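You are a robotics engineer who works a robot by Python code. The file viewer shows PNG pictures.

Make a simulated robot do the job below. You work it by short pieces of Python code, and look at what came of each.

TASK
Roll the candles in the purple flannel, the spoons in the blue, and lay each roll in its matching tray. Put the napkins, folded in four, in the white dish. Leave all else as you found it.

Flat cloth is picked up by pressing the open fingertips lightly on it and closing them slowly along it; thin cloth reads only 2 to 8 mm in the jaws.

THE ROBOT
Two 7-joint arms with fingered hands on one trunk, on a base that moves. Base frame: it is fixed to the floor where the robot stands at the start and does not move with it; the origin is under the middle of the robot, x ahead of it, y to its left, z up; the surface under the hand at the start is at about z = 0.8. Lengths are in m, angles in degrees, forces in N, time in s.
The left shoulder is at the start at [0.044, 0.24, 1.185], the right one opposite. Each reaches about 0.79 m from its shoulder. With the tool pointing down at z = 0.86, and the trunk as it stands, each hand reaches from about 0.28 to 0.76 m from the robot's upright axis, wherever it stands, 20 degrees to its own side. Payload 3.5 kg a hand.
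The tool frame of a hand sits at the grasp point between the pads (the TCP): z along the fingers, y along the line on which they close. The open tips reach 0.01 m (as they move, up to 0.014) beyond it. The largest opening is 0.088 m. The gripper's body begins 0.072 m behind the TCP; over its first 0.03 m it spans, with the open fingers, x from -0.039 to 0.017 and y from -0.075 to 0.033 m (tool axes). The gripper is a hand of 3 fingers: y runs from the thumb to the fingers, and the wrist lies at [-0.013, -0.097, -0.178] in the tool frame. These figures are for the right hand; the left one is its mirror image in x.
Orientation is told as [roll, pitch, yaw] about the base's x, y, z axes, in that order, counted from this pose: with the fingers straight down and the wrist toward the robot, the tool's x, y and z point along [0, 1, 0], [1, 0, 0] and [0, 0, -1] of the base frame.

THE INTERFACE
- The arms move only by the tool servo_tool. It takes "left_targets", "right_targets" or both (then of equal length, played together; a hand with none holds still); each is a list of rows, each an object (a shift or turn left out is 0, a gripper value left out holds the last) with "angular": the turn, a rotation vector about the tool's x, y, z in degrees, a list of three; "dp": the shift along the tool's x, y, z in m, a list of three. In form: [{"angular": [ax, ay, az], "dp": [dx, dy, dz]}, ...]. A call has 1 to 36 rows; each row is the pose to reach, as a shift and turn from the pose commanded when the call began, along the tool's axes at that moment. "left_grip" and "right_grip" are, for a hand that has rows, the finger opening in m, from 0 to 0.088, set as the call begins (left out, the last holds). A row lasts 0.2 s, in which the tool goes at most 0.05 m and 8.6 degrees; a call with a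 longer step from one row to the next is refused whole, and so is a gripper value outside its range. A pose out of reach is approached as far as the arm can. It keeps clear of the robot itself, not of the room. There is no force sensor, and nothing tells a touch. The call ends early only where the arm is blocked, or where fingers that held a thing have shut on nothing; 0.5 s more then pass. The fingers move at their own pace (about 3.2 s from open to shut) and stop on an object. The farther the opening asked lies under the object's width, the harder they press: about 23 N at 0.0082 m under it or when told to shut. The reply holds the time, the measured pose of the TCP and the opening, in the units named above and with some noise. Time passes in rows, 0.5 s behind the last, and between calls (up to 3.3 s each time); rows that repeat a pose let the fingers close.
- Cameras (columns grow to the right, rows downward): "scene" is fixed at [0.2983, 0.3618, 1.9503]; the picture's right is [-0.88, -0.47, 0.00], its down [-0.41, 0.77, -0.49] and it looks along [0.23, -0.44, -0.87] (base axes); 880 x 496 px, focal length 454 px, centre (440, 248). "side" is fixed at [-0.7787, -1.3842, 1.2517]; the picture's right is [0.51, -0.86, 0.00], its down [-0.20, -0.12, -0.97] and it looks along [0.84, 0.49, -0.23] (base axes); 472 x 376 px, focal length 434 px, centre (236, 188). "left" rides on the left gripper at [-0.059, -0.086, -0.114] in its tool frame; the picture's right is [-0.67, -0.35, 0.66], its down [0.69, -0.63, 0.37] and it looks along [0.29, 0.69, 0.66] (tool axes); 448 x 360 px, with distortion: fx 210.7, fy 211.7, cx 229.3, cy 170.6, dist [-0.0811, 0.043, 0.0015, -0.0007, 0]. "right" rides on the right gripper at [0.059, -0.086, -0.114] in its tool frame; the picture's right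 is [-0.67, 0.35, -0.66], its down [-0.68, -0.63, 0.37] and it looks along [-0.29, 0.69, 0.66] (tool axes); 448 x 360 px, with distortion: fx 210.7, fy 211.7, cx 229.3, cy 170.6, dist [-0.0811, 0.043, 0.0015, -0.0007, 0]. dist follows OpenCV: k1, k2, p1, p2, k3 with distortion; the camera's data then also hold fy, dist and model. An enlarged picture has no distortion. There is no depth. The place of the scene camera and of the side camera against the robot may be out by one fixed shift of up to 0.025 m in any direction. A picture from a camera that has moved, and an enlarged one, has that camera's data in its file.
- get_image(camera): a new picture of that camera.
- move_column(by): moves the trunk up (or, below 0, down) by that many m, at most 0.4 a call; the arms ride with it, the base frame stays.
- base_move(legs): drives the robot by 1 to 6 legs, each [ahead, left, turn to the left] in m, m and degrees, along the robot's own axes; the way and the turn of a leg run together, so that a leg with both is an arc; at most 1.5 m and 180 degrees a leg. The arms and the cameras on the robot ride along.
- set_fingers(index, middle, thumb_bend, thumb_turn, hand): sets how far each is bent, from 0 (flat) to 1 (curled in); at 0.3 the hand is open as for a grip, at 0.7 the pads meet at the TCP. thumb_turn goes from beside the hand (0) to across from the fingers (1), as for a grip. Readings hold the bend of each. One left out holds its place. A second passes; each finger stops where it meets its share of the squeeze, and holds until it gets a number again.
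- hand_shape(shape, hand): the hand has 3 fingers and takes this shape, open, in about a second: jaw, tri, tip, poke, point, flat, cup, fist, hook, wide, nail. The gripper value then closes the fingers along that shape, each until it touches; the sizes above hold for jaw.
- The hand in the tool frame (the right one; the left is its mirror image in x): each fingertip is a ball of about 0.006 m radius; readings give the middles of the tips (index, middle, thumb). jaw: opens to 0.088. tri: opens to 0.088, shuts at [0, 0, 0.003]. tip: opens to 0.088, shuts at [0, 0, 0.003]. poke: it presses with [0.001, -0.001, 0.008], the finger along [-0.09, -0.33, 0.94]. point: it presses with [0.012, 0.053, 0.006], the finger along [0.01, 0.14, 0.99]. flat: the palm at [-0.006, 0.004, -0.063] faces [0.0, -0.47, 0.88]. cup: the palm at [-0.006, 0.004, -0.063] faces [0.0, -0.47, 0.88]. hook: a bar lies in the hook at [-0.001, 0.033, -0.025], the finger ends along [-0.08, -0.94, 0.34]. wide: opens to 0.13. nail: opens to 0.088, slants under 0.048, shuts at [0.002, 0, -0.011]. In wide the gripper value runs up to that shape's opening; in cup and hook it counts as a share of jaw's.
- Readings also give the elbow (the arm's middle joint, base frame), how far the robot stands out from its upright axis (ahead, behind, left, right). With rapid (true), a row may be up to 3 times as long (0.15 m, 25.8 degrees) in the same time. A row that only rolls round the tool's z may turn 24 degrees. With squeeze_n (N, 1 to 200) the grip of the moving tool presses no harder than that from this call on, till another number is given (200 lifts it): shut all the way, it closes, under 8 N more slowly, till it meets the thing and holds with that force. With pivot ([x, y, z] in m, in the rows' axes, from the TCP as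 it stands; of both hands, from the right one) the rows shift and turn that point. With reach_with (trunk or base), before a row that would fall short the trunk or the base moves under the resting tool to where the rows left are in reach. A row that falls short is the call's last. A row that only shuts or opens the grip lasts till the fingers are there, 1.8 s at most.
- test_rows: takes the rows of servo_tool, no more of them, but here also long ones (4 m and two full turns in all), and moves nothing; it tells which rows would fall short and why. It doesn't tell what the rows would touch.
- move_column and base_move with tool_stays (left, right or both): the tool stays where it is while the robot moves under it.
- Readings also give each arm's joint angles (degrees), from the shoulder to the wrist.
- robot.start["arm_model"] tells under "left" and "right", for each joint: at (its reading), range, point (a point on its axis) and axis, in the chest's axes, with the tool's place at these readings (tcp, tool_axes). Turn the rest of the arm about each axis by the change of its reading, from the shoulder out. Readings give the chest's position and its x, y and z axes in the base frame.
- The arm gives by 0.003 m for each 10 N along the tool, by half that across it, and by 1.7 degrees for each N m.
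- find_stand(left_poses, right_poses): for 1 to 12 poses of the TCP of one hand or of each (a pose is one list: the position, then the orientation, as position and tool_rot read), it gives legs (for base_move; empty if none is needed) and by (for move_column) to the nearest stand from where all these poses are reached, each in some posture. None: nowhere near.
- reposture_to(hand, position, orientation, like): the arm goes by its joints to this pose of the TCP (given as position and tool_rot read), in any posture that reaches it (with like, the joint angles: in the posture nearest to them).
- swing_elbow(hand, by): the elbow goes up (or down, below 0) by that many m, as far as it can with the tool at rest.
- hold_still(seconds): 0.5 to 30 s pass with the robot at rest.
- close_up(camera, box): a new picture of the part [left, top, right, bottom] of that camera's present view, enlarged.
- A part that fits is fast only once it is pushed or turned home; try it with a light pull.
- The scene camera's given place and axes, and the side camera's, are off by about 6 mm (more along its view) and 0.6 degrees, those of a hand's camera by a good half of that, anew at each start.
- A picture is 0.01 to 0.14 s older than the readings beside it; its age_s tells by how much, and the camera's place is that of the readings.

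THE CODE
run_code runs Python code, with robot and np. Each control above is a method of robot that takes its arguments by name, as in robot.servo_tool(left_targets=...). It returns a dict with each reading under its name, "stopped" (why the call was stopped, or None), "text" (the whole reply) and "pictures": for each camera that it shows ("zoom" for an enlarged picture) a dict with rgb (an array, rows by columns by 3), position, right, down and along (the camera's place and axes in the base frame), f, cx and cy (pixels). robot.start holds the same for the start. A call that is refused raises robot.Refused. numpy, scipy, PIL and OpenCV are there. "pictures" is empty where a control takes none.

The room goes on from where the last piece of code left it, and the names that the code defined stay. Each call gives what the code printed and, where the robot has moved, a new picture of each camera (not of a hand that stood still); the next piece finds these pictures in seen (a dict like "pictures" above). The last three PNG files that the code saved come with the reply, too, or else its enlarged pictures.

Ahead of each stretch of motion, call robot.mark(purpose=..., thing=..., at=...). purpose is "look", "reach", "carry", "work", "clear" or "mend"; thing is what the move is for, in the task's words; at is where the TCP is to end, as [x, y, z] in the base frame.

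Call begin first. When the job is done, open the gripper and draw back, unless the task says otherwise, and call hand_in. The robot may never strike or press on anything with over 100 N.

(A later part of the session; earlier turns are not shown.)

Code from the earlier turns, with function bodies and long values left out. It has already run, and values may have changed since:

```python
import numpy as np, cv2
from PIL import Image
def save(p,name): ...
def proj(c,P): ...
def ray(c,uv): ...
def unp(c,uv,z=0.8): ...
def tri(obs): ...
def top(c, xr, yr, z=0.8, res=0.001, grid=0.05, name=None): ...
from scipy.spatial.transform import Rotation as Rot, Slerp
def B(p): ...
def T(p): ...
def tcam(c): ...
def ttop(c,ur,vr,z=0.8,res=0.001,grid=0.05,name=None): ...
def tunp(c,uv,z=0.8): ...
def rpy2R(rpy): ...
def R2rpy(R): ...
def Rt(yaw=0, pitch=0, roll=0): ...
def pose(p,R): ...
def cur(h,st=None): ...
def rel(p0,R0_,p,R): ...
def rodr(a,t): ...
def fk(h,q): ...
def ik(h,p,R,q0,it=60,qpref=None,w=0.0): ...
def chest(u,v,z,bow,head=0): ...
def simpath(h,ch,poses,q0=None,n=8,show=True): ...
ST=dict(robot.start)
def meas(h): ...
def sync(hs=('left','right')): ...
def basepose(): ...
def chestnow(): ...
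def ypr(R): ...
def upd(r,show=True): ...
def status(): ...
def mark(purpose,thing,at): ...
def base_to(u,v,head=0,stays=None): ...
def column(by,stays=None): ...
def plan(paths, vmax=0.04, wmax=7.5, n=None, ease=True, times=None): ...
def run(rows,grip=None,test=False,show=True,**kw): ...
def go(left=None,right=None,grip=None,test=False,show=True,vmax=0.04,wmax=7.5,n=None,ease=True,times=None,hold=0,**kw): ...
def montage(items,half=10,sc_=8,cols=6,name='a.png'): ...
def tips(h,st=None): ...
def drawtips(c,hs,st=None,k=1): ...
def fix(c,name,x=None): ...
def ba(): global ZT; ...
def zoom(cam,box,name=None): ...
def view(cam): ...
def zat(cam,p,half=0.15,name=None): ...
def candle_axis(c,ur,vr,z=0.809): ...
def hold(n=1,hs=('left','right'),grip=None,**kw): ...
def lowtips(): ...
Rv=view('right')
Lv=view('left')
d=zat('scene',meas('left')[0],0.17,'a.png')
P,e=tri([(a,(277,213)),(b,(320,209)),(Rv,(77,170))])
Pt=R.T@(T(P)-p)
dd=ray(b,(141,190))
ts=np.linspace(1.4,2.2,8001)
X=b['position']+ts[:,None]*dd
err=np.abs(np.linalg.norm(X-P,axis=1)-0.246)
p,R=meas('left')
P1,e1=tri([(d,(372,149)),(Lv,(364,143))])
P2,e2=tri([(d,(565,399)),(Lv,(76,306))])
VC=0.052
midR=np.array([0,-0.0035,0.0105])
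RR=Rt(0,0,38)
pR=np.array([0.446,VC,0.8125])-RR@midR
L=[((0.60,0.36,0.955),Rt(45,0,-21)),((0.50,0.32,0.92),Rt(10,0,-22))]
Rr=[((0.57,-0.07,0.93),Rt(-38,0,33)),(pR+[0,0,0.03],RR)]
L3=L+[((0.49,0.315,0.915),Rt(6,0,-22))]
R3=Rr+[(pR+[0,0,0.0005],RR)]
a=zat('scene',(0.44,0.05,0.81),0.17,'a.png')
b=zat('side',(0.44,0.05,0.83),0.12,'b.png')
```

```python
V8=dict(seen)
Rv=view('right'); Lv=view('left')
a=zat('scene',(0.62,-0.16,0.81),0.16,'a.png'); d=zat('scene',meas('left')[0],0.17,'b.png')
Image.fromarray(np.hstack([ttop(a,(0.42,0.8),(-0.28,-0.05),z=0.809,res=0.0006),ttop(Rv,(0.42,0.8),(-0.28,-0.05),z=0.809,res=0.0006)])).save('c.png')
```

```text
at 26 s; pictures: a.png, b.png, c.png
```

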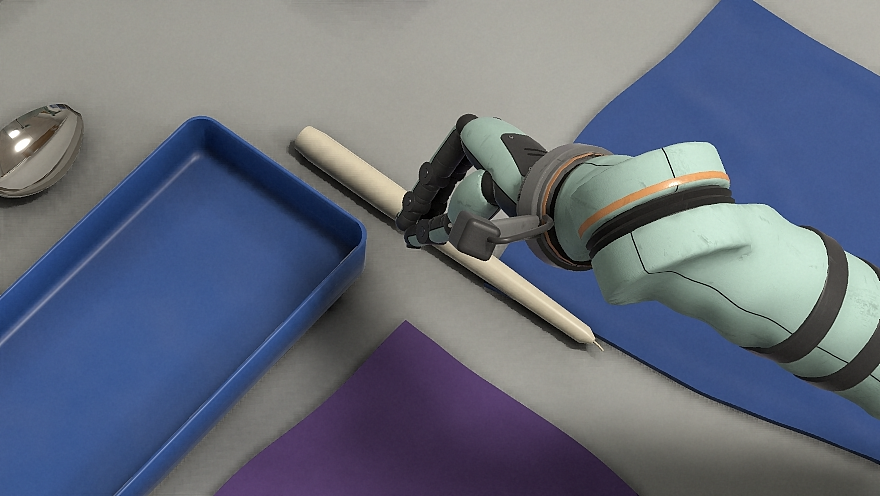

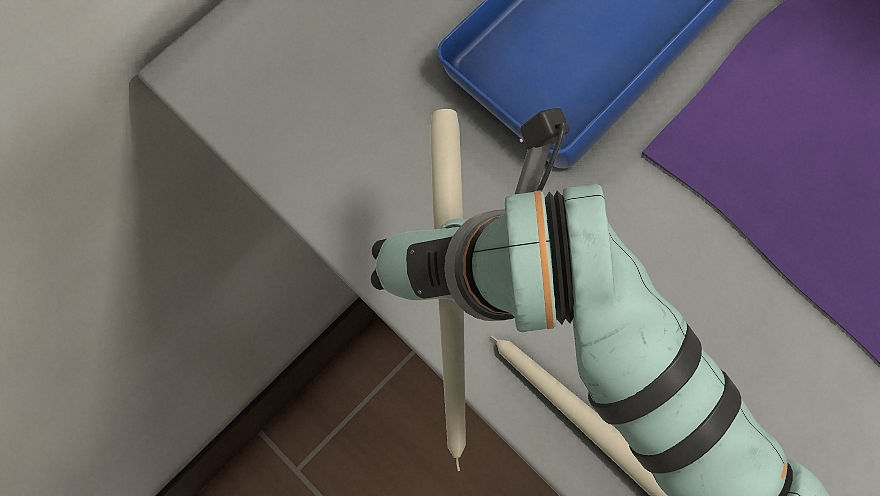

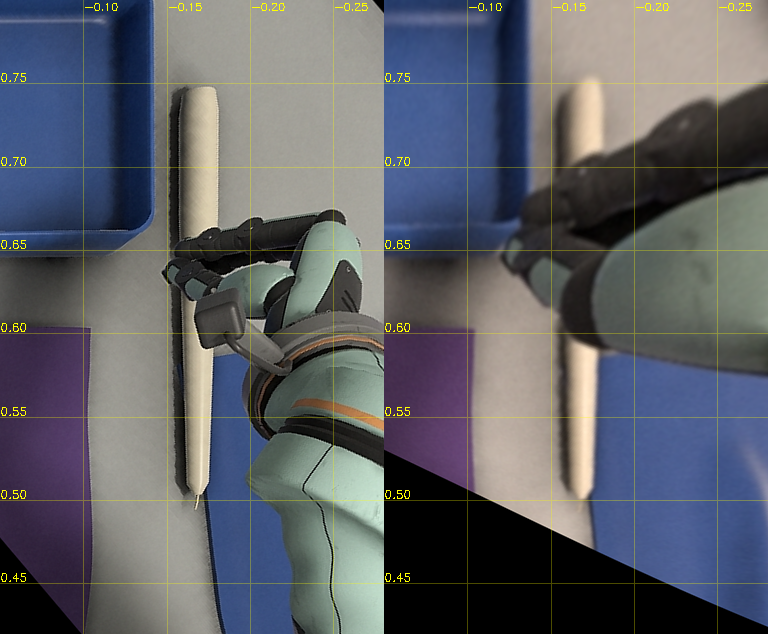

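```python
p,R=meas('left')
P1,e1=tri([(d,(445,113)),(Lv,(370,143))]); P2,e2=tri([(d,(457,456)),(Lv,(77,299))])
A1=R.T@(T(P1)-p); A2=R.T@(T(P2)-p); print(A1,A2,e1,e2,np.linalg.norm(P1-P2))
ang=np.degrees(np.arctan2(A1[2]-A2[2],A2[0]-A1[0])); print(ang)
midL=(A1+A2)/2; RL=Rt(0,0,-(ang-0.8)); pL=np.array([0.446,VC,0.813])-RL@midL; print(pL)
L=[((0.56,0.26,0.905),Rt(35,0,-21)),((0.47,0.09,0.865),Rt(8,0,-21)),(pL+[0,0,0.018],RL),(pL,RL)]
Rr=[((0.58,-0.14,0.935),Rt(-58,0,25)),((0.565,-0.17,0.92),Rt(-75,0,15)),((0.56,-0.175,0.91),Rt(-82,0,12)),((0.56,-0.175,0.905),Rt(-85,0,10))]
r=go(L,Rr,test=True,vmax=0.025,wmax=4)
simpath('left',chestnow(),L,ST['left_joint angles']); simpath('right',chestnow(),Rr,ST['right_joint angles'])
if 'every row' in r['text']:
    mark('carry','candles',pL); go(L,Rr,vmax=0.025,wmax=4,grip={'right':0.036}); lowtips()
    a=zat('scene',(0.44,0.05,0.81),0.17,'a.png'); b=zat('side',(0.44,0.05,0.83),0.12,'b.png')
```

```text
[-0.09300303 -0.01248126  0.03286245] [ 0.1302622   0.00075684 -0.05006692] [np.float64(0.001049512127558846), np.float64(0.0010495121275588535)] [np.float64(0.0007506017592250639), np.float64(0.0007506017592250189)] 0.2385369749923598
20.376952815186364
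[0.45186221 0.03156497 0.8111373 ]
TEST 18 rows: every row is in reach
left [0.56  0.26  0.905] q [  38.   15.   -4.   98.   36. -106.   89.] err 0.000 0.0 worst 0.000 elbow [0.2  0.34 0.92] wrist [0.44 0.27 1.07]
left [0.47  0.09  0.865] q [  31.    8.  -22.  107.   37. -101.   81.] err 0.000 0.0 worst 0.000 elbow [0.16 0.3  0.89] wrist [0.36 0.15 1.03]
left [0.452 0.032 0.829] q [ 31.   6. -31. 101.  33. -92.  77.] err 0.000 0.0 worst 0.000 elbow [0.16 0.29 0.89] wrist [0.35 0.1  0.99]
left [0.452 0.032 0.811] q [ 30.   7. -32.  99.  31. -88.  76.] err 0.000 0.0 worst 0.000 elbow [0.15 0.29 0.89] wrist [0.36 0.1  0.97]
right [ 0.58  -0.14   0.935] q [  46.   10.   -9.   93.   27. -120.  121.] err 0.000 0.0 worst 0.000 elbow [ 0.23 -0.21  0.94] wrist [ 0.46 -0.1   1.09]
right [ 0.565 -0.17   0.92 ] q [  50.    3.   -2.   84.   20. -136.  132.] err 0.000 0.0 worst 0.000 elbow [ 0.24 -0.17  0.95] wrist [ 0.48 -0.09  1.09]
right [ 0.56  -0.175  0.91 ] q [  52.   -0.    2.   78.   17. -140.  137.] err 0.000 0.0 worst 0.000 elbow [ 0.25 -0.15  0.96] wrist [ 0.5  -0.09  1.08]
right [ 0.56  -0.175  0.905] q [  54.   -1.    4.   74.   16. -141.  140.] err 0.000 0.0 worst 0.000 elbow [ 0.25 -0.14  0.97] wrist [ 0.51 -0.08  1.08]
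NOTE ["left joints allow a turn about the tool's z of: [280.0, -40.0]", "right joints allow a turn about the tool's z of: [40.0, -220.0]"]
t 30.3 base [-0.041  0.048 -0.05 ] chest [-0.031  0.046  1.161] bow 7.3 out [0.65, 0.26, 0.33, 0.31]
  left [0.4527 0.0309 0.8151] ypr [  0.3  -0.2 -19.5] dev [ 0.8 -0.6  4. ] gap 0.0103 bend [0.68, 0.67, 0.6, 1.0] q [35, 12, -38, 100, 34, -88, 84] elb [0.17 0.31 0.9 ]
  right [ 0.5611 -0.1758  0.905 ] ypr [-84.8  -0.1  10. ] dev [ 1.1 -0.8 -0. ] gap 0.0361 bend [0.54, 0.53, 0.54, 1.0] q [54, 2, 0, 75, 24, -145, 145] elb [ 0.25 -0.16  0.97]
left [[0.4613, 0.0248, 0.8141], [0.4611, 0.0385, 0.8084], [0.4363, 0.0294, 0.8124]]
right [[0.5692, -0.1983, 0.9025], [0.5544, -0.2012, 0.9004], [0.5591, -0.1507, 0.9038]]
at 30 s; pictures: scene, right, left, side, a.png, b.png
```

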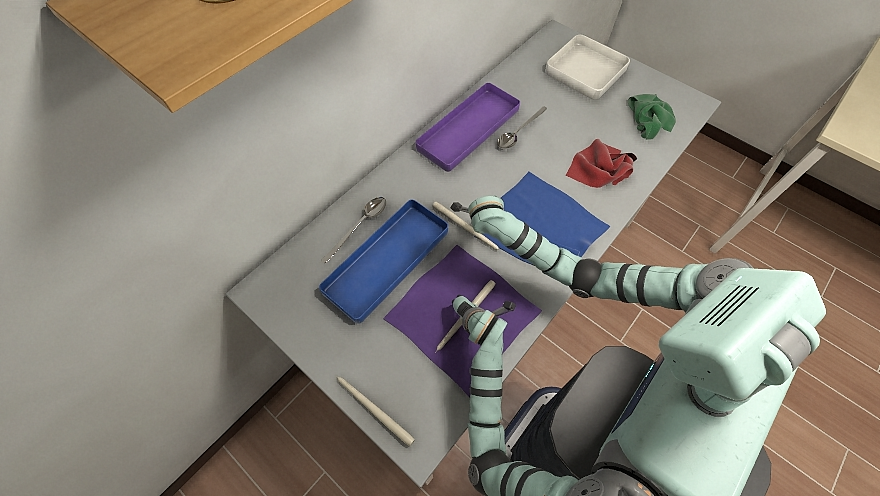

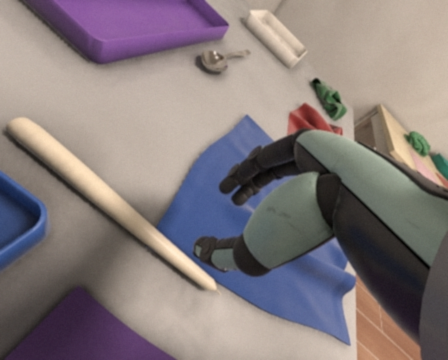

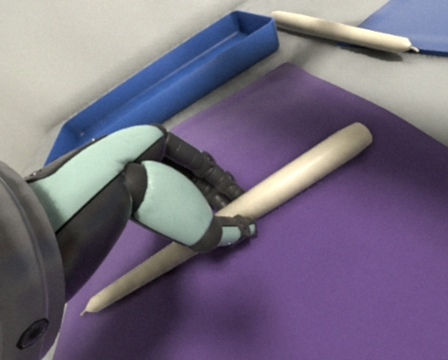

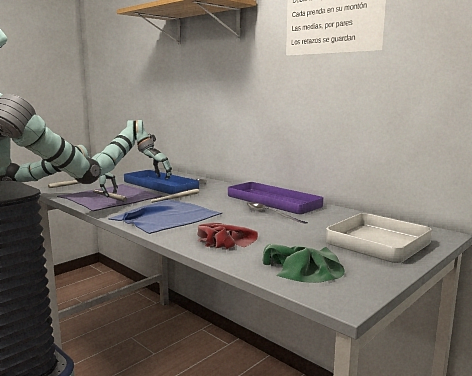

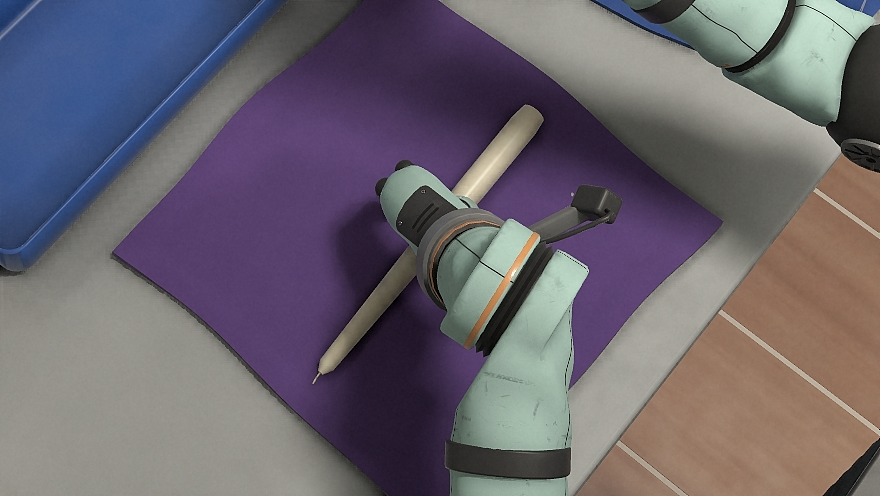

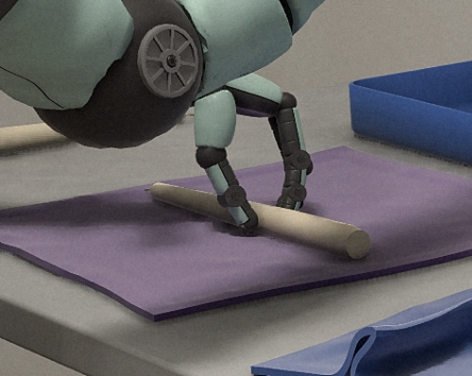

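```python
V9=dict(seen)
c,Rc=chestnow(); ch2=(c+[0.075,0,0],Rc)
L=[(pL+[0,0.005,0.05],RL),((0.42,0.22,0.885),Rt(-40,0,-8)),((0.375,0.374,0.87),Rt(-88,0,0))]
q=simpath('left',chestnow(),L,ST['left_joint angles'])
simpath('left',ch2,[((0.447,0.374,0.84),Rt(-88,0,0)),((0.447,0.374,0.81),Rt(-88,0,0))],q)
for roll in (0,6,12): simpath('right',ch2,[((0.635,-0.169,0.84),Rt(-90,0,roll)),((0.635,-0.169,0.81),Rt(-90,0,roll))],ST['right_joint angles'])
print(candle_axis(zat('scene',(0.46,0.37,0.81),0.15),(0.31,0.61),(0.34,0.41)))
```

```text
left [0.452 0.037 0.861] q [ 37.  12. -34. 105.  41. -98.  86.] err 0.000 0.0 worst 0.000 elbow [0.19 0.31 0.91] wrist [0.35 0.11 1.02]
left [0.42  0.22  0.885] q [ 30.  46. -20. 114.  86. -88.  32.] err 0.000 0.0 worst 0.000 elbow [0.15 0.48 0.97] wrist [0.37 0.31 1.06]
left [0.375 0.374 0.87 ] q [  22.   59.   -9.   98.  129. -104.  -35.] err 0.000 0.0 worst 0.000 elbow [0.11 0.53 1.01] wrist [0.38 0.47 1.05]
left [0.447 0.374 0.84 ] q [  20.   56.   -9.   96.  125. -103.  -39.] err 0.000 0.0 worst 0.000 elbow [0.18 0.53 1.  ] wrist [0.46 0.47 1.02]
left [0.447 0.374 0.81 ] q [  19.   52.   -9.   93.  121. -102.  -43.] err 0.000 0.0 worst 0.000 elbow [0.17 0.52 0.98] wrist [0.46 0.47 0.99]
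right [ 0.635 -0.169  0.84 ] q [  60.    2.   -0.   51.   23. -139.  150.] err 0.000 0.0 worst 0.000 elbow [ 0.35 -0.15  0.99] wrist [ 0.62 -0.07  1.02]
right [ 0.635 -0.169  0.81 ] q [  60.    3.   -4.   46.   23. -131.  149.] err 0.000 0.0 worst 0.000 elbow [ 0.35 -0.15  0.99] wrist [ 0.62 -0.07  0.99]
right [ 0.635 -0.169  0.84 ] q [  55.    2.   -3.   59.   22. -137.  151.] err 0.000 0.0 worst 0.000 elbow [ 0.33 -0.16  0.97] wrist [ 0.6  -0.07  1.02]
right [ 0.635 -0.169  0.81 ] q [  55.    3.   -6.   55.   21. -130.  151.] err 0.000 0.0 worst 0.000 elbow [ 0.33 -0.16  0.97] wrist [ 0.6  -0.07  0.99]
right [ 0.635 -0.169  0.84 ] q [  51.    3.   -6.   66.   20. -134.  152.] err 0.000 0.0 worst 0.000 elbow [ 0.32 -0.16  0.96] wrist [ 0.59 -0.07  1.01]
right [ 0.635 -0.169  0.81 ] q [  50.    4.   -9.   62.   20. -128.  153.] err 0.000 0.0 worst 0.000 elbow [ 0.32 -0.17  0.95] wrist [ 0.59 -0.07  0.98]
(array([0.4551, 0.3745]), np.float64(1.8), array([0.3493, 0.3711]), array([0.5946, 0.3789]))
at 30 s; pictures: 112_zoom.png
```

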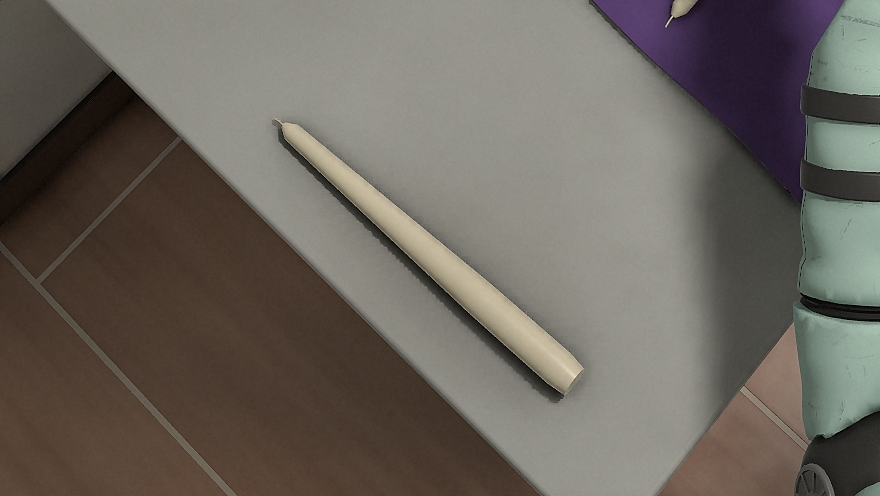

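```python
mark('clear','candles',pL+[0,0,0.05])
L=[(pL+[0,0,0.006],RL),(pL+[0,0.005,0.05],RL),((0.42,0.22,0.885),Rt(-40,0,-8)),((0.375,0.376,0.86),Rt(-88,0,0))]
go(L,None,grip={'left':0.036},times=[3,2,5.5,6.5])
mark('mend','candles',(0.635,-0.169,0.84))
base_to(0.033,0.048,0)
go([((0.449,0.376,0.835),Rt(-88,0,0))],[((0.635,-0.169,0.838),Rt(-90,0,4))],vmax=0.025)
a=view('left'); b=view('right')
Image.fromarray(np.hstack([ttop(a,(0.30,0.63),(0.28,0.48),z=0.809,res=0.0005),ttop(b,(0.47,0.80),(-0.27,-0.07),z=0.8105,res=0.0005)[:660]])).save('a.png')
ttop(zat('scene',(0.44,0.05,0.81),0.2),(0.27,0.65),(-0.15,0.25),z=0.812,res=0.0006,name='b.png'); lowtips()
```

```text
NOTE ["left joints allow a turn about the tool's z of: [200.0, -190.0]"]
t 35.6 base [-0.041  0.048 -0.05 ] chest [-0.03   0.048  1.161] bow 7.4 out [0.65, 0.26, 0.56, 0.3]
  left [0.3761 0.3759 0.8596] ypr [-88.1   0.1   0.1] dev [ 1.1 -0.1 -0.4] gap 0.0361 bend [0.54, 0.54, 0.53, 1.0] q [21, 57, -8, 98, 127, -105, -36] elb [0.1  0.53 1.  ]
  right [ 0.5614 -0.1751  0.9042] ypr [-84.8  -0.2  10. ] dev [ 1.4 -0.1 -0.8] gap 0.0361 bend [0.54, 0.53, 0.54, 1.0] q [54, 2, 0, 75, 24, -145, 145] elb [ 0.25 -0.16  0.97]
t 37.2 base [0.034 0.048 0.15 ] chest [0.047 0.048 1.161] bow 7.4 out [0.65, 0.25, 0.56, 0.3]
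  left [0.452  0.3766 0.8597] ypr [-88.    0.1   0.1] dev [0. 0. 0.] gap 0.0361 bend [0.54, 0.54, 0.53, 1.0] q [21, 58, -7, 98, 127, -105, -35] elb [0.18 0.53 1.  ]
  right [ 0.6383 -0.174   0.9047] ypr [-84.6  -0.2  10. ] dev [0. 0. 0.] gap 0.0361 bend [0.54, 0.53, 0.54, 1.0] q [54, 2, 0, 75, 24, -146, 145] elb [ 0.33 -0.16  0.97]
NOTE ["left joints allow a turn about the tool's z of: [200.0, -190.0]", "right joints allow a turn about the tool's z of: [20.0, -200.0]"]
t 38.5 base [0.034 0.048 0.15 ] chest [0.046 0.048 1.161] bow 7.4 out [0.67, 0.25, 0.55, 0.31]
  left [0.4488 0.3761 0.8352] ypr [-88.    0.    0.1] dev [-0.2  0.1  0.2] gap 0.0361 bend [0.54, 0.54, 0.53, 1.0] q [19, 55, -8, 96, 124, -104, -38] elb [0.17 0.52 0.99]
  right [ 0.635  -0.1689  0.838 ] ypr [-90.1  -0.1   3.9] dev [-0.   0.1  0. ] gap 0.0361 bend [0.54, 0.53, 0.54, 1.0] q [56, 1, 0, 59, 20, -138, 149] elb [ 0.33 -0.15  0.98]
left [[0.4448, 0.3525, 0.832], [0.4579, 0.3523, 0.8317], [0.4483, 0.4006, 0.8325]]
right [[0.6406, -0.192, 0.8349], [0.6255, -0.1936, 0.8344], [0.6352, -0.1437, 0.8368]]
at 38 s; pictures: scene, right, left, side, a.png, b.png
```

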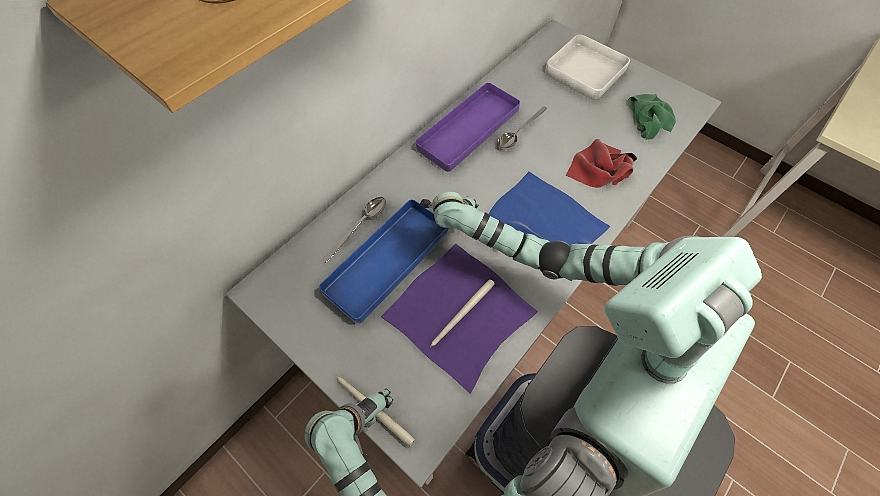

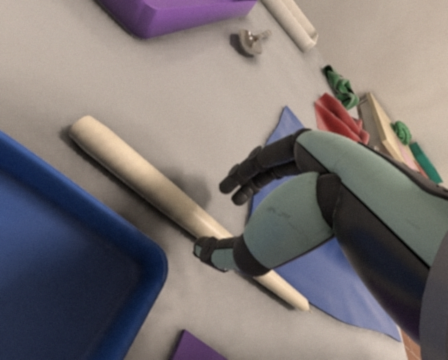

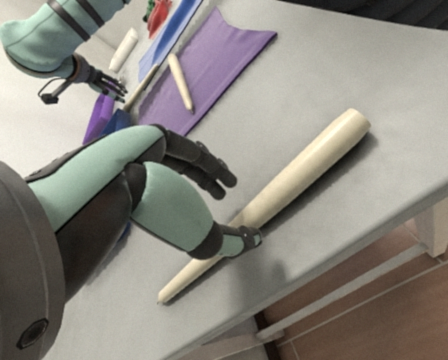

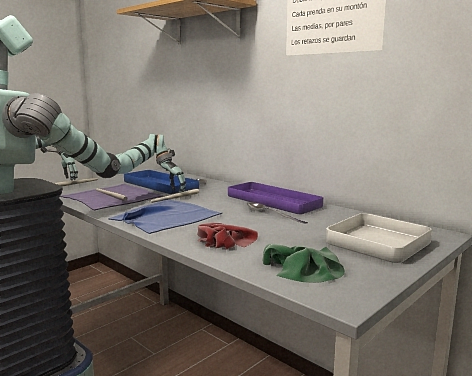

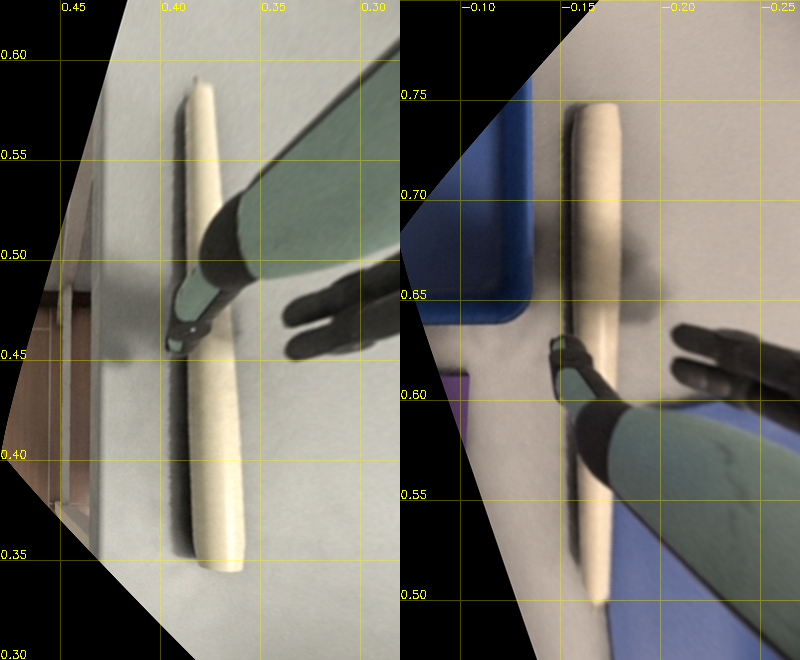

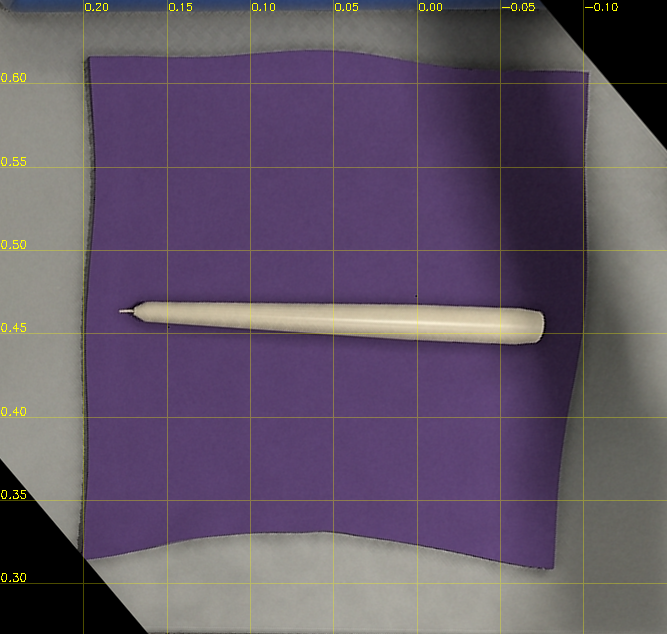

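```python
mark('reach','candles',(0.449,0.375,0.8095))
go([((0.449,0.376,0.8093),Rt(-88,0,0))],[((0.637,-0.1675,0.8098),Rt(-90,0,3))],vmax=0.012); lowtips()
hold(1,grip=0.0,squeeze_n=12); lowtips()
```

```text
NOTE ["left joints allow a turn about the tool's z of: [190.0, -180.0]", "right joints allow a turn about the tool's z of: [20.0, -190.0]"]
t 39.6 base [0.034 0.048 0.15 ] chest [0.046 0.048 1.161] bow 7.4 out [0.67, 0.25, 0.54, 0.31]
  left [0.4484 0.376  0.8099] ypr [-88.    0.    0.1] dev [-0.6  0.   0.6] gap 0.0363 bend [0.54, 0.54, 0.53, 1.0] q [18, 52, -8, 94, 121, -103, -42] elb [0.17 0.52 0.98]
  right [ 0.6371 -0.1681  0.8099] ypr [-90.1   0.    3.3] dev [ 0.1 -0.6  0.1] gap 0.0361 bend [0.54, 0.53, 0.54, 1.0] q [56, 2, -3, 52, 19, -131, 149] elb [ 0.34 -0.15  0.98]
left [[0.4444, 0.3524, 0.8067], [0.4575, 0.3523, 0.8064], [0.4479, 0.4005, 0.8072]]
right [[0.6428, -0.1912, 0.8067], [0.6277, -0.1928, 0.8064], [0.6374, -0.1429, 0.8087]]
NOTE ["left joints allow a turn about the tool's z of: [190.0, -180.0]", "right joints allow a turn about the tool's z of: [20.0, -190.0]"]
t 41.5 base [0.034 0.048 0.15 ] chest [0.046 0.048 1.161] bow 7.4 out [0.67, 0.25, 0.54, 0.31]
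  left [0.4484 0.376  0.8099] ypr [-88.    0.1   0.1] dev [-0.6  0.   0.6] gap 0.0137 bend [0.66, 0.66, 0.62, 1.0] q [18, 52, -8, 94, 121, -103, -42] elb [0.17 0.52 0.98]
  right [ 0.6373 -0.1679  0.8097] ypr [-90.1   0.1   3.3] dev [ 0.3 -0.4 -0.1] gap 0.0132 bend [0.66, 0.66, 0.62, 1.0] q [56, 2, -3, 52, 19, -131, 149] elb [ 0.34 -0.15  0.98]
left [[0.4436, 0.3655, 0.8075], [0.4594, 0.3665, 0.8072], [0.4476, 0.3906, 0.808]]
right [[0.6436, -0.1778, 0.8072], [0.6286, -0.1781, 0.8067], [0.637, -0.1527, 0.8072]]
at 42 s; pictures: scene, right, left, side
```

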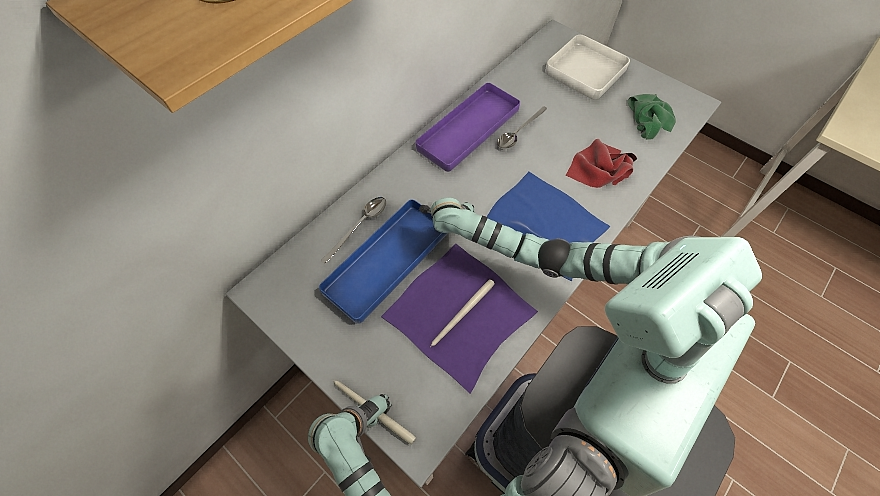

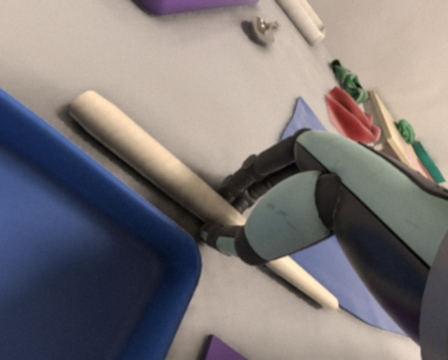

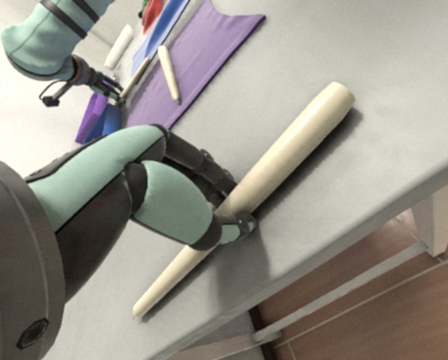

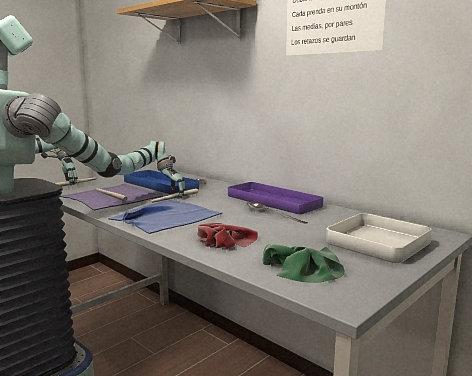

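```python
V10=dict(seen)
mark('carry','candles',(0.421,0.04,0.815))
go([((0.449,0.374,0.83),Rt(-88,0,0)),((0.48,0.31,0.865),Rt(-60,0,0))],[((0.637,-0.169,0.835),Rt(-90,0,3)),((0.615,-0.185,0.872),Rt(-68,0,3))],vmax=0.025,wmax=5)
base_to(-0.04,0.05,0)
Rv=view('right'); Lv=view('left')
a=zat('scene',meas('right')[0],0.16,'a.png'); d=zat('scene',meas('left')[0],0.16,'b.png')
Image.fromarray(np.hstack([Rv['rgb'],Lv['rgb']])).save('c.png')
```

```text
NOTE ["left joints allow a turn about the tool's z of: [240.0, -140.0]", "right joints allow a turn about the tool's z of: [50.0, -200.0]"]
t 43.6 base [0.034 0.048 0.15 ] chest [0.046 0.047 1.161] bow 7.4 out [0.61, 0.25, 0.54, 0.3]
  left [0.4794 0.3094 0.8648] ypr [-59.8  -0.2   0.1] dev [-0.6 -0.6 -0.2] gap 0.0132 bend [0.66, 0.66, 0.62, 1.0] q [21, 52, -10, 110, 101, -88, -5] elb [0.18 0.51 0.98]
  right [ 0.6149 -0.1854  0.8716] ypr [-68.2  -0.1   3.3] dev [-0.1 -0.4 -0.4] gap 0.0132 bend [0.66, 0.66, 0.62, 1.0] q [46, 7, -6, 83, 29, -140, 128] elb [ 0.3  -0.19  0.94]
t 45.2 base [-0.038  0.045 -0.15 ] chest [-0.029  0.05   1.161] bow 7.3 out [0.61, 0.26, 0.54, 0.3]
  left [0.4067 0.31   0.8649] ypr [-60.2  -0.2  -0. ] dev [0. 0. 0.] gap 0.0132 bend [0.66, 0.66, 0.62, 1.0] q [21, 52, -10, 110, 101, -88, -5] elb [0.11 0.51 0.98]
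  right [ 0.5392 -0.1852  0.8715] ypr [-68.   -0.1   3.1] dev [0. 0. 0.] gap 0.0134 bend [0.66, 0.66, 0.62, 1.0] q [46, 7, -6, 83, 29, -140, 127] elb [ 0.23 -0.19  0.94]
at 45 s; pictures: scene, right, left, side, a.png, b.png, c.png
```

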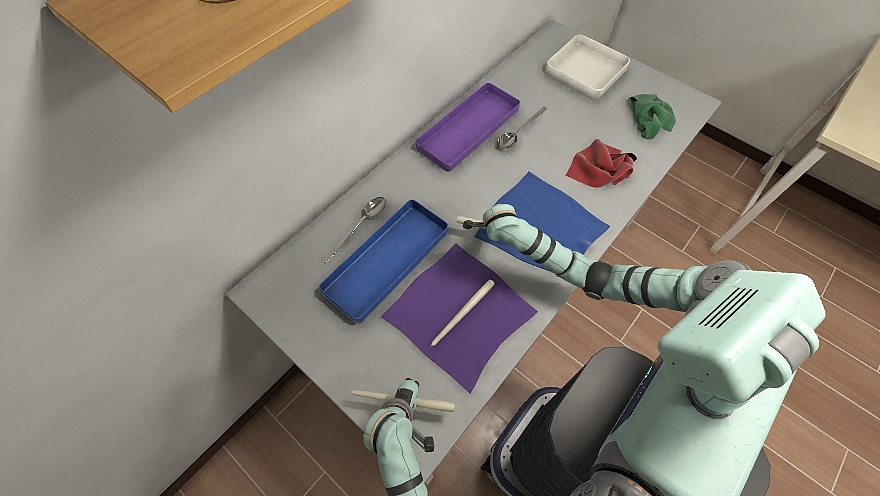

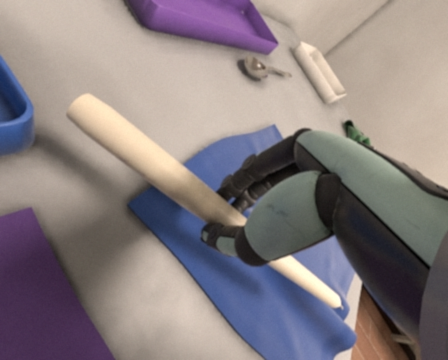

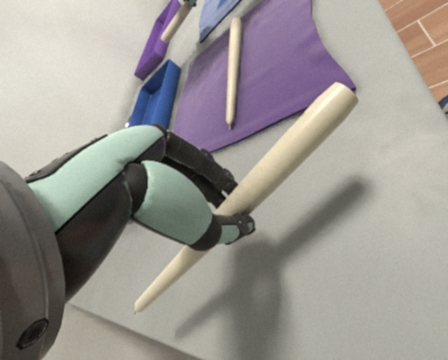

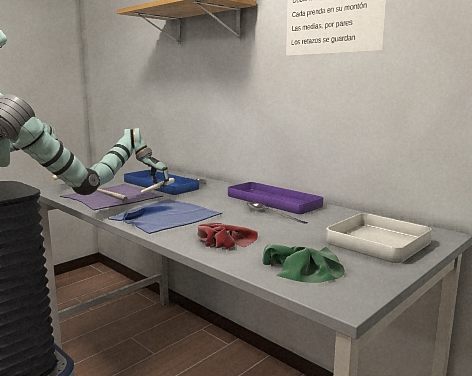

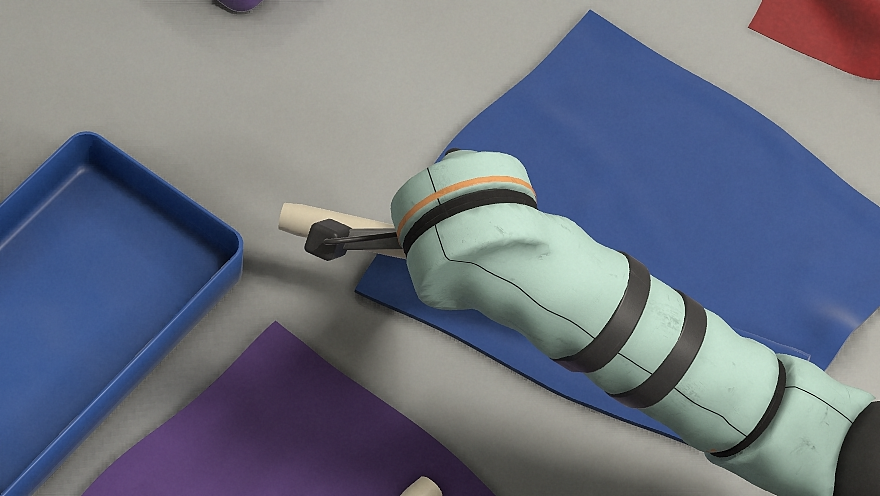

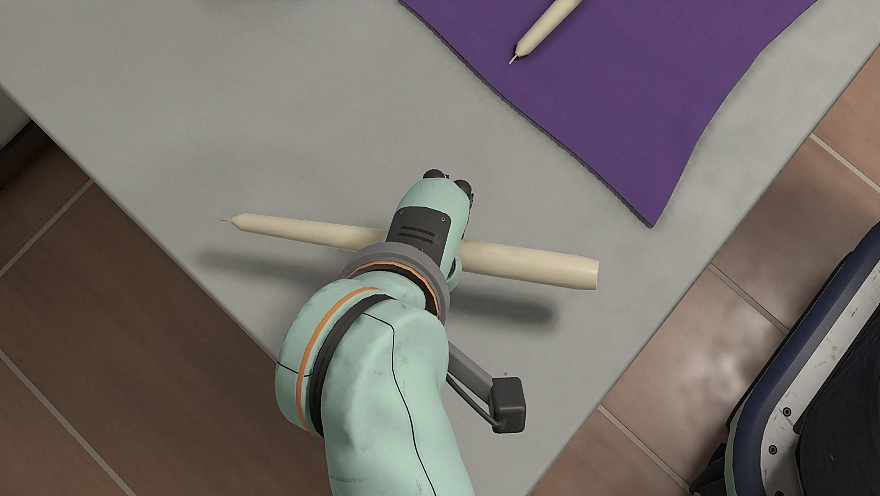

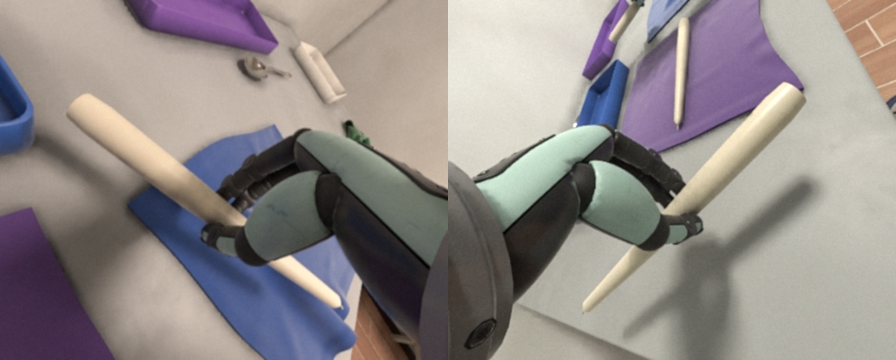

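```python
p,R=meas('left')
P1,e1=tri([(d,(597,275)),(Lv,(345,93))]); P2,e2=tri([(d,(233,221)),(Lv,(137,310))])
A1=R.T@(T(P1)-p); A2=R.T@(T(P2)-p); print(A1,A2,e1,e2,np.linalg.norm(P1-P2))
def align(A1,A2,dirv,Rg):
    d0=Rg@(A2-A1); d0/=np.linalg.norm(d0); dirv=np.array(dirv,float)/np.linalg.norm(dirv)
    ax=np.cross(d0,dirv); return Rot.from_rotvec(ax/np.linalg.norm(ax)*np.arcsin(np.linalg.norm(ax))).as_matrix()@Rg
RL=align(A1,A2,(0.02,1,-0.015),Rt(0,0,0)); midL=(A1+A2)/2
pL=np.array([0.420,0.05,0.814])-RL@midL; pL[2]=max(pL[2],0.8143); print(pL,ypr(RL))
p,R=meas('right'); P3,e3=tri([(a,(281,217)),(Rv,(77,104))]); print(R.T@(T(P3)-p),e3)
L=[((0.415,0.15,0.865),Rt(-25,0,0)),(pL+[0,0.005,0.025],RL),(pL,RL)]
Rr=[((0.50,-0.225,0.875),Rt(-40,0,3)),((0.46,-0.25,0.875),Rt(-18,0,3)),((0.455,-0.25,0.875),Rt(-12,0,3))]
r=go(L,Rr,test=True,vmax=0.03,wmax=6)
simpath('left',chestnow(),L,ST['left_joint angles']); simpath('right',chestnow(),Rr,ST['right_joint angles'])
if 'every row' in r['text']:
    mark('carry','candles',pL); go(L,Rr,vmax=0.03,wmax=6,times=[6,5,2.5]); lowtips()
    ttop(zat('scene',(0.44,0.05,0.81),0.2),(0.27,0.65),(-0.15,0.25),z=0.812,res=0.0006,name='b.png'); b=zat('side',(0.44,0.05,0.83),0.12,'a.png')
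```

```text
[-0.10072359  0.00101499 -0.00410906] [ 0.13709881 -0.00841492  0.00115278] [np.float64(0.001200519114239529), np.float64(0.0012005191142396043)] [np.float64(5.1636213579258336e-06), np.float64(5.163621358085264e-06)] 0.23806744229328583
[0.42261185 0.0316352  0.8143    ] [-3.41540607 -0.04719716  0.40946317]
[ 0.10353873 -0.01593672 -0.00547926] [np.float64(6.095884106508853e-05), np.float64(6.0958841065119326e-05)]
TEST 12 rows: every row is in reach
left [0.415 0.15  0.865] q [  32.   30.  -31.  120.   58. -104.   60.] err 0.000 0.0 worst 0.000 elbow [0.17 0.41 0.93] wrist [0.33 0.2  1.04]
left [0.423 0.037 0.839] q [  38.    6.  -42.  103.   37. -117.   88.] err 0.000 0.0 worst 0.000 elbow [0.19 0.28 0.91] wrist [0.33 0.05 1.02]
left [0.423 0.032 0.814] q [  38.    7.  -45.  100.   34. -111.   88.] err 0.000 0.0 worst 0.000 elbow [0.19 0.28 0.91] wrist [0.33 0.05 0.99]
right [ 0.5   -0.225  0.875] q [  33.   23.  -10.  104.   44. -127.  101.] err 0.000 0.0 worst 0.000 elbow [ 0.18 -0.29  0.92] wrist [ 0.41 -0.18  1.05]
right [ 0.46  -0.25   0.875] q [  23.   36.   -8.  115.   55. -111.   79.] err 0.000 0.0 worst 0.000 elbow [ 0.13 -0.36  0.93] wrist [ 0.36 -0.24  1.05]
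right [ 0.455 -0.25   0.875] q [  22.   38.   -7.  116.   58. -106.   72.] err 0.000 0.0 worst 0.000 elbow [ 0.12 -0.37  0.93] wrist [ 0.36 -0.25  1.05]
NOTE ["left joints allow a turn about the tool's z of: [300.0, -40.0]", "right joints allow a turn about the tool's z of: [110.0, -290.0]"]
t 49.3 base [-0.038  0.045 -0.15 ] chest [-0.028  0.047  1.16 ] bow 7.4 out [0.54, 0.26, 0.32, 0.49]
  left [0.4226 0.0319 0.8142] ypr [-3.4  0.   0.4] dev [-0.   0.2 -0.1] gap 0.0126 bend [0.66, 0.66, 0.62, 1.0] q [42, 12, -49, 101, 39, -112, 95] elb [0.21 0.3  0.92]
  right [ 0.4543 -0.2505  0.8746] ypr [-12.1   0.2   3.1] dev [-0.7 -0.5 -0.4] gap 0.0134 bend [0.66, 0.66, 0.62, 1.0] q [22, 38, -6, 117, 58, -108, 72] elb [ 0.12 -0.36  0.93]
left [[0.433, 0.0275, 0.8109], [0.4334, 0.0406, 0.8103], [0.4071, 0.0326, 0.8121]]
right [[0.4653, -0.2464, 0.8721], [0.4626, -0.2611, 0.8716], [0.4401, -0.2466, 0.8726]]
at 49 s; pictures: scene, right, left, side, b.png, a.png
```

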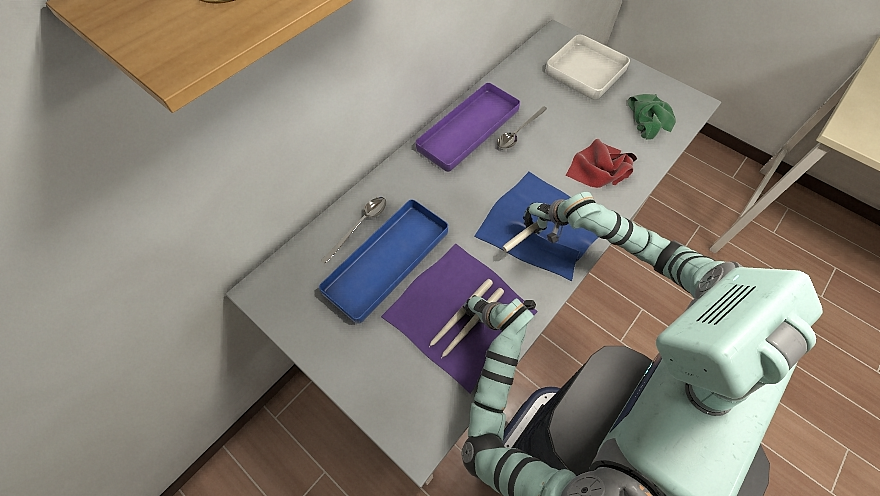

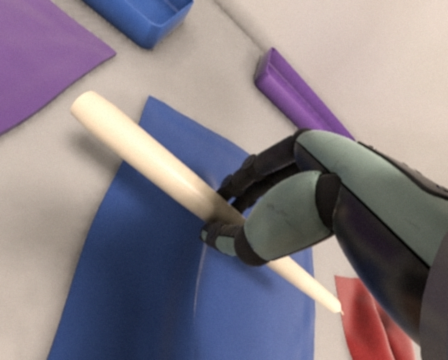

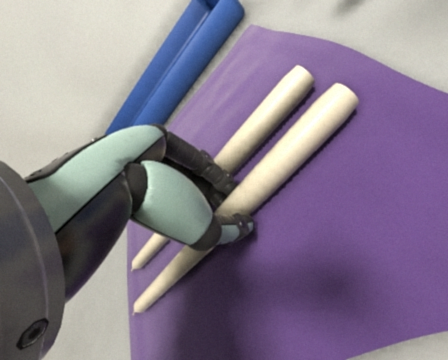

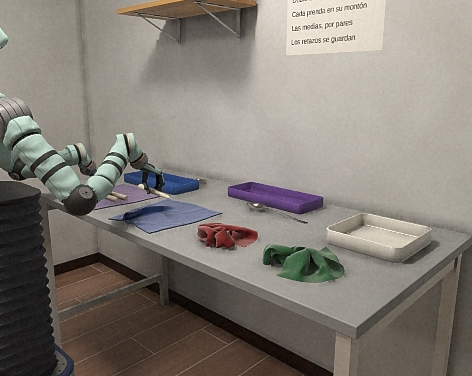

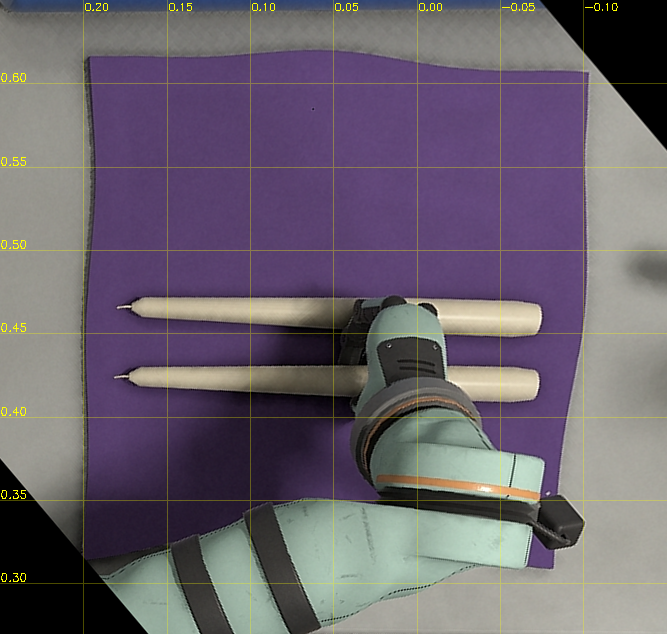

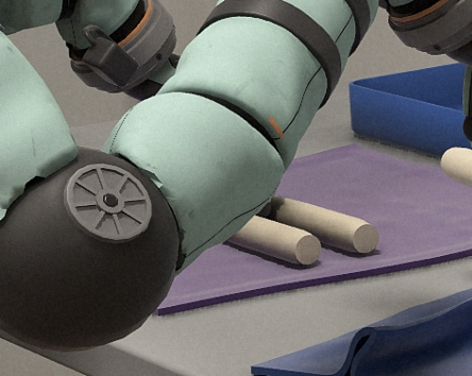

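```python
mark('clear','candles',(0.36,0.24,0.875))
L=[(pL+[-0.001,0,0.002],RL),(pL+[-0.002,0.003,0.04],RL),((0.37,0.25,0.875),Rt(0,0,-10))]
go(L,None,grip={'left':0.022},times=[2.2,2,5.5])
Rv=view('right'); a=zat('scene',meas('right')[0],0.16,'a.png'); b=zat('side',meas('right')[0],0.13,'b.png')
ttop(zat('scene',(0.44,0.05,0.81),0.2),(0.27,0.65),(-0.15,0.25),z=0.812,res=0.0006,name='c.png');
```

```text
NOTE ["left joints allow a turn about the tool's z of: [300.0, -40.0]"]
t 53.6 base [-0.038  0.045 -0.15 ] chest [-0.029  0.048  1.161] bow 7.3 out [0.54, 0.26, 0.51, 0.49]
  left [0.3704 0.2503 0.8748] ypr [-0.2 -0.1 -9.7] dev [ 0.4  0.3 -0.2] gap 0.021 bend [0.59, 0.6, 0.6, 1.0] q [16, 44, -19, 135, 60, -102, 82] elb [0.09 0.49 0.94]
  right [ 0.4544 -0.2498  0.8748] ypr [-12.1   0.2   3.1] dev [-0.6  0.2 -0.2] gap 0.0134 bend [0.66, 0.66, 0.62, 1.0] q [22, 38, -6, 116, 58, -108, 72] elb [ 0.12 -0.36  0.93]
at 54 s; pictures: scene, left, side, a.png, b.png, c.png
```

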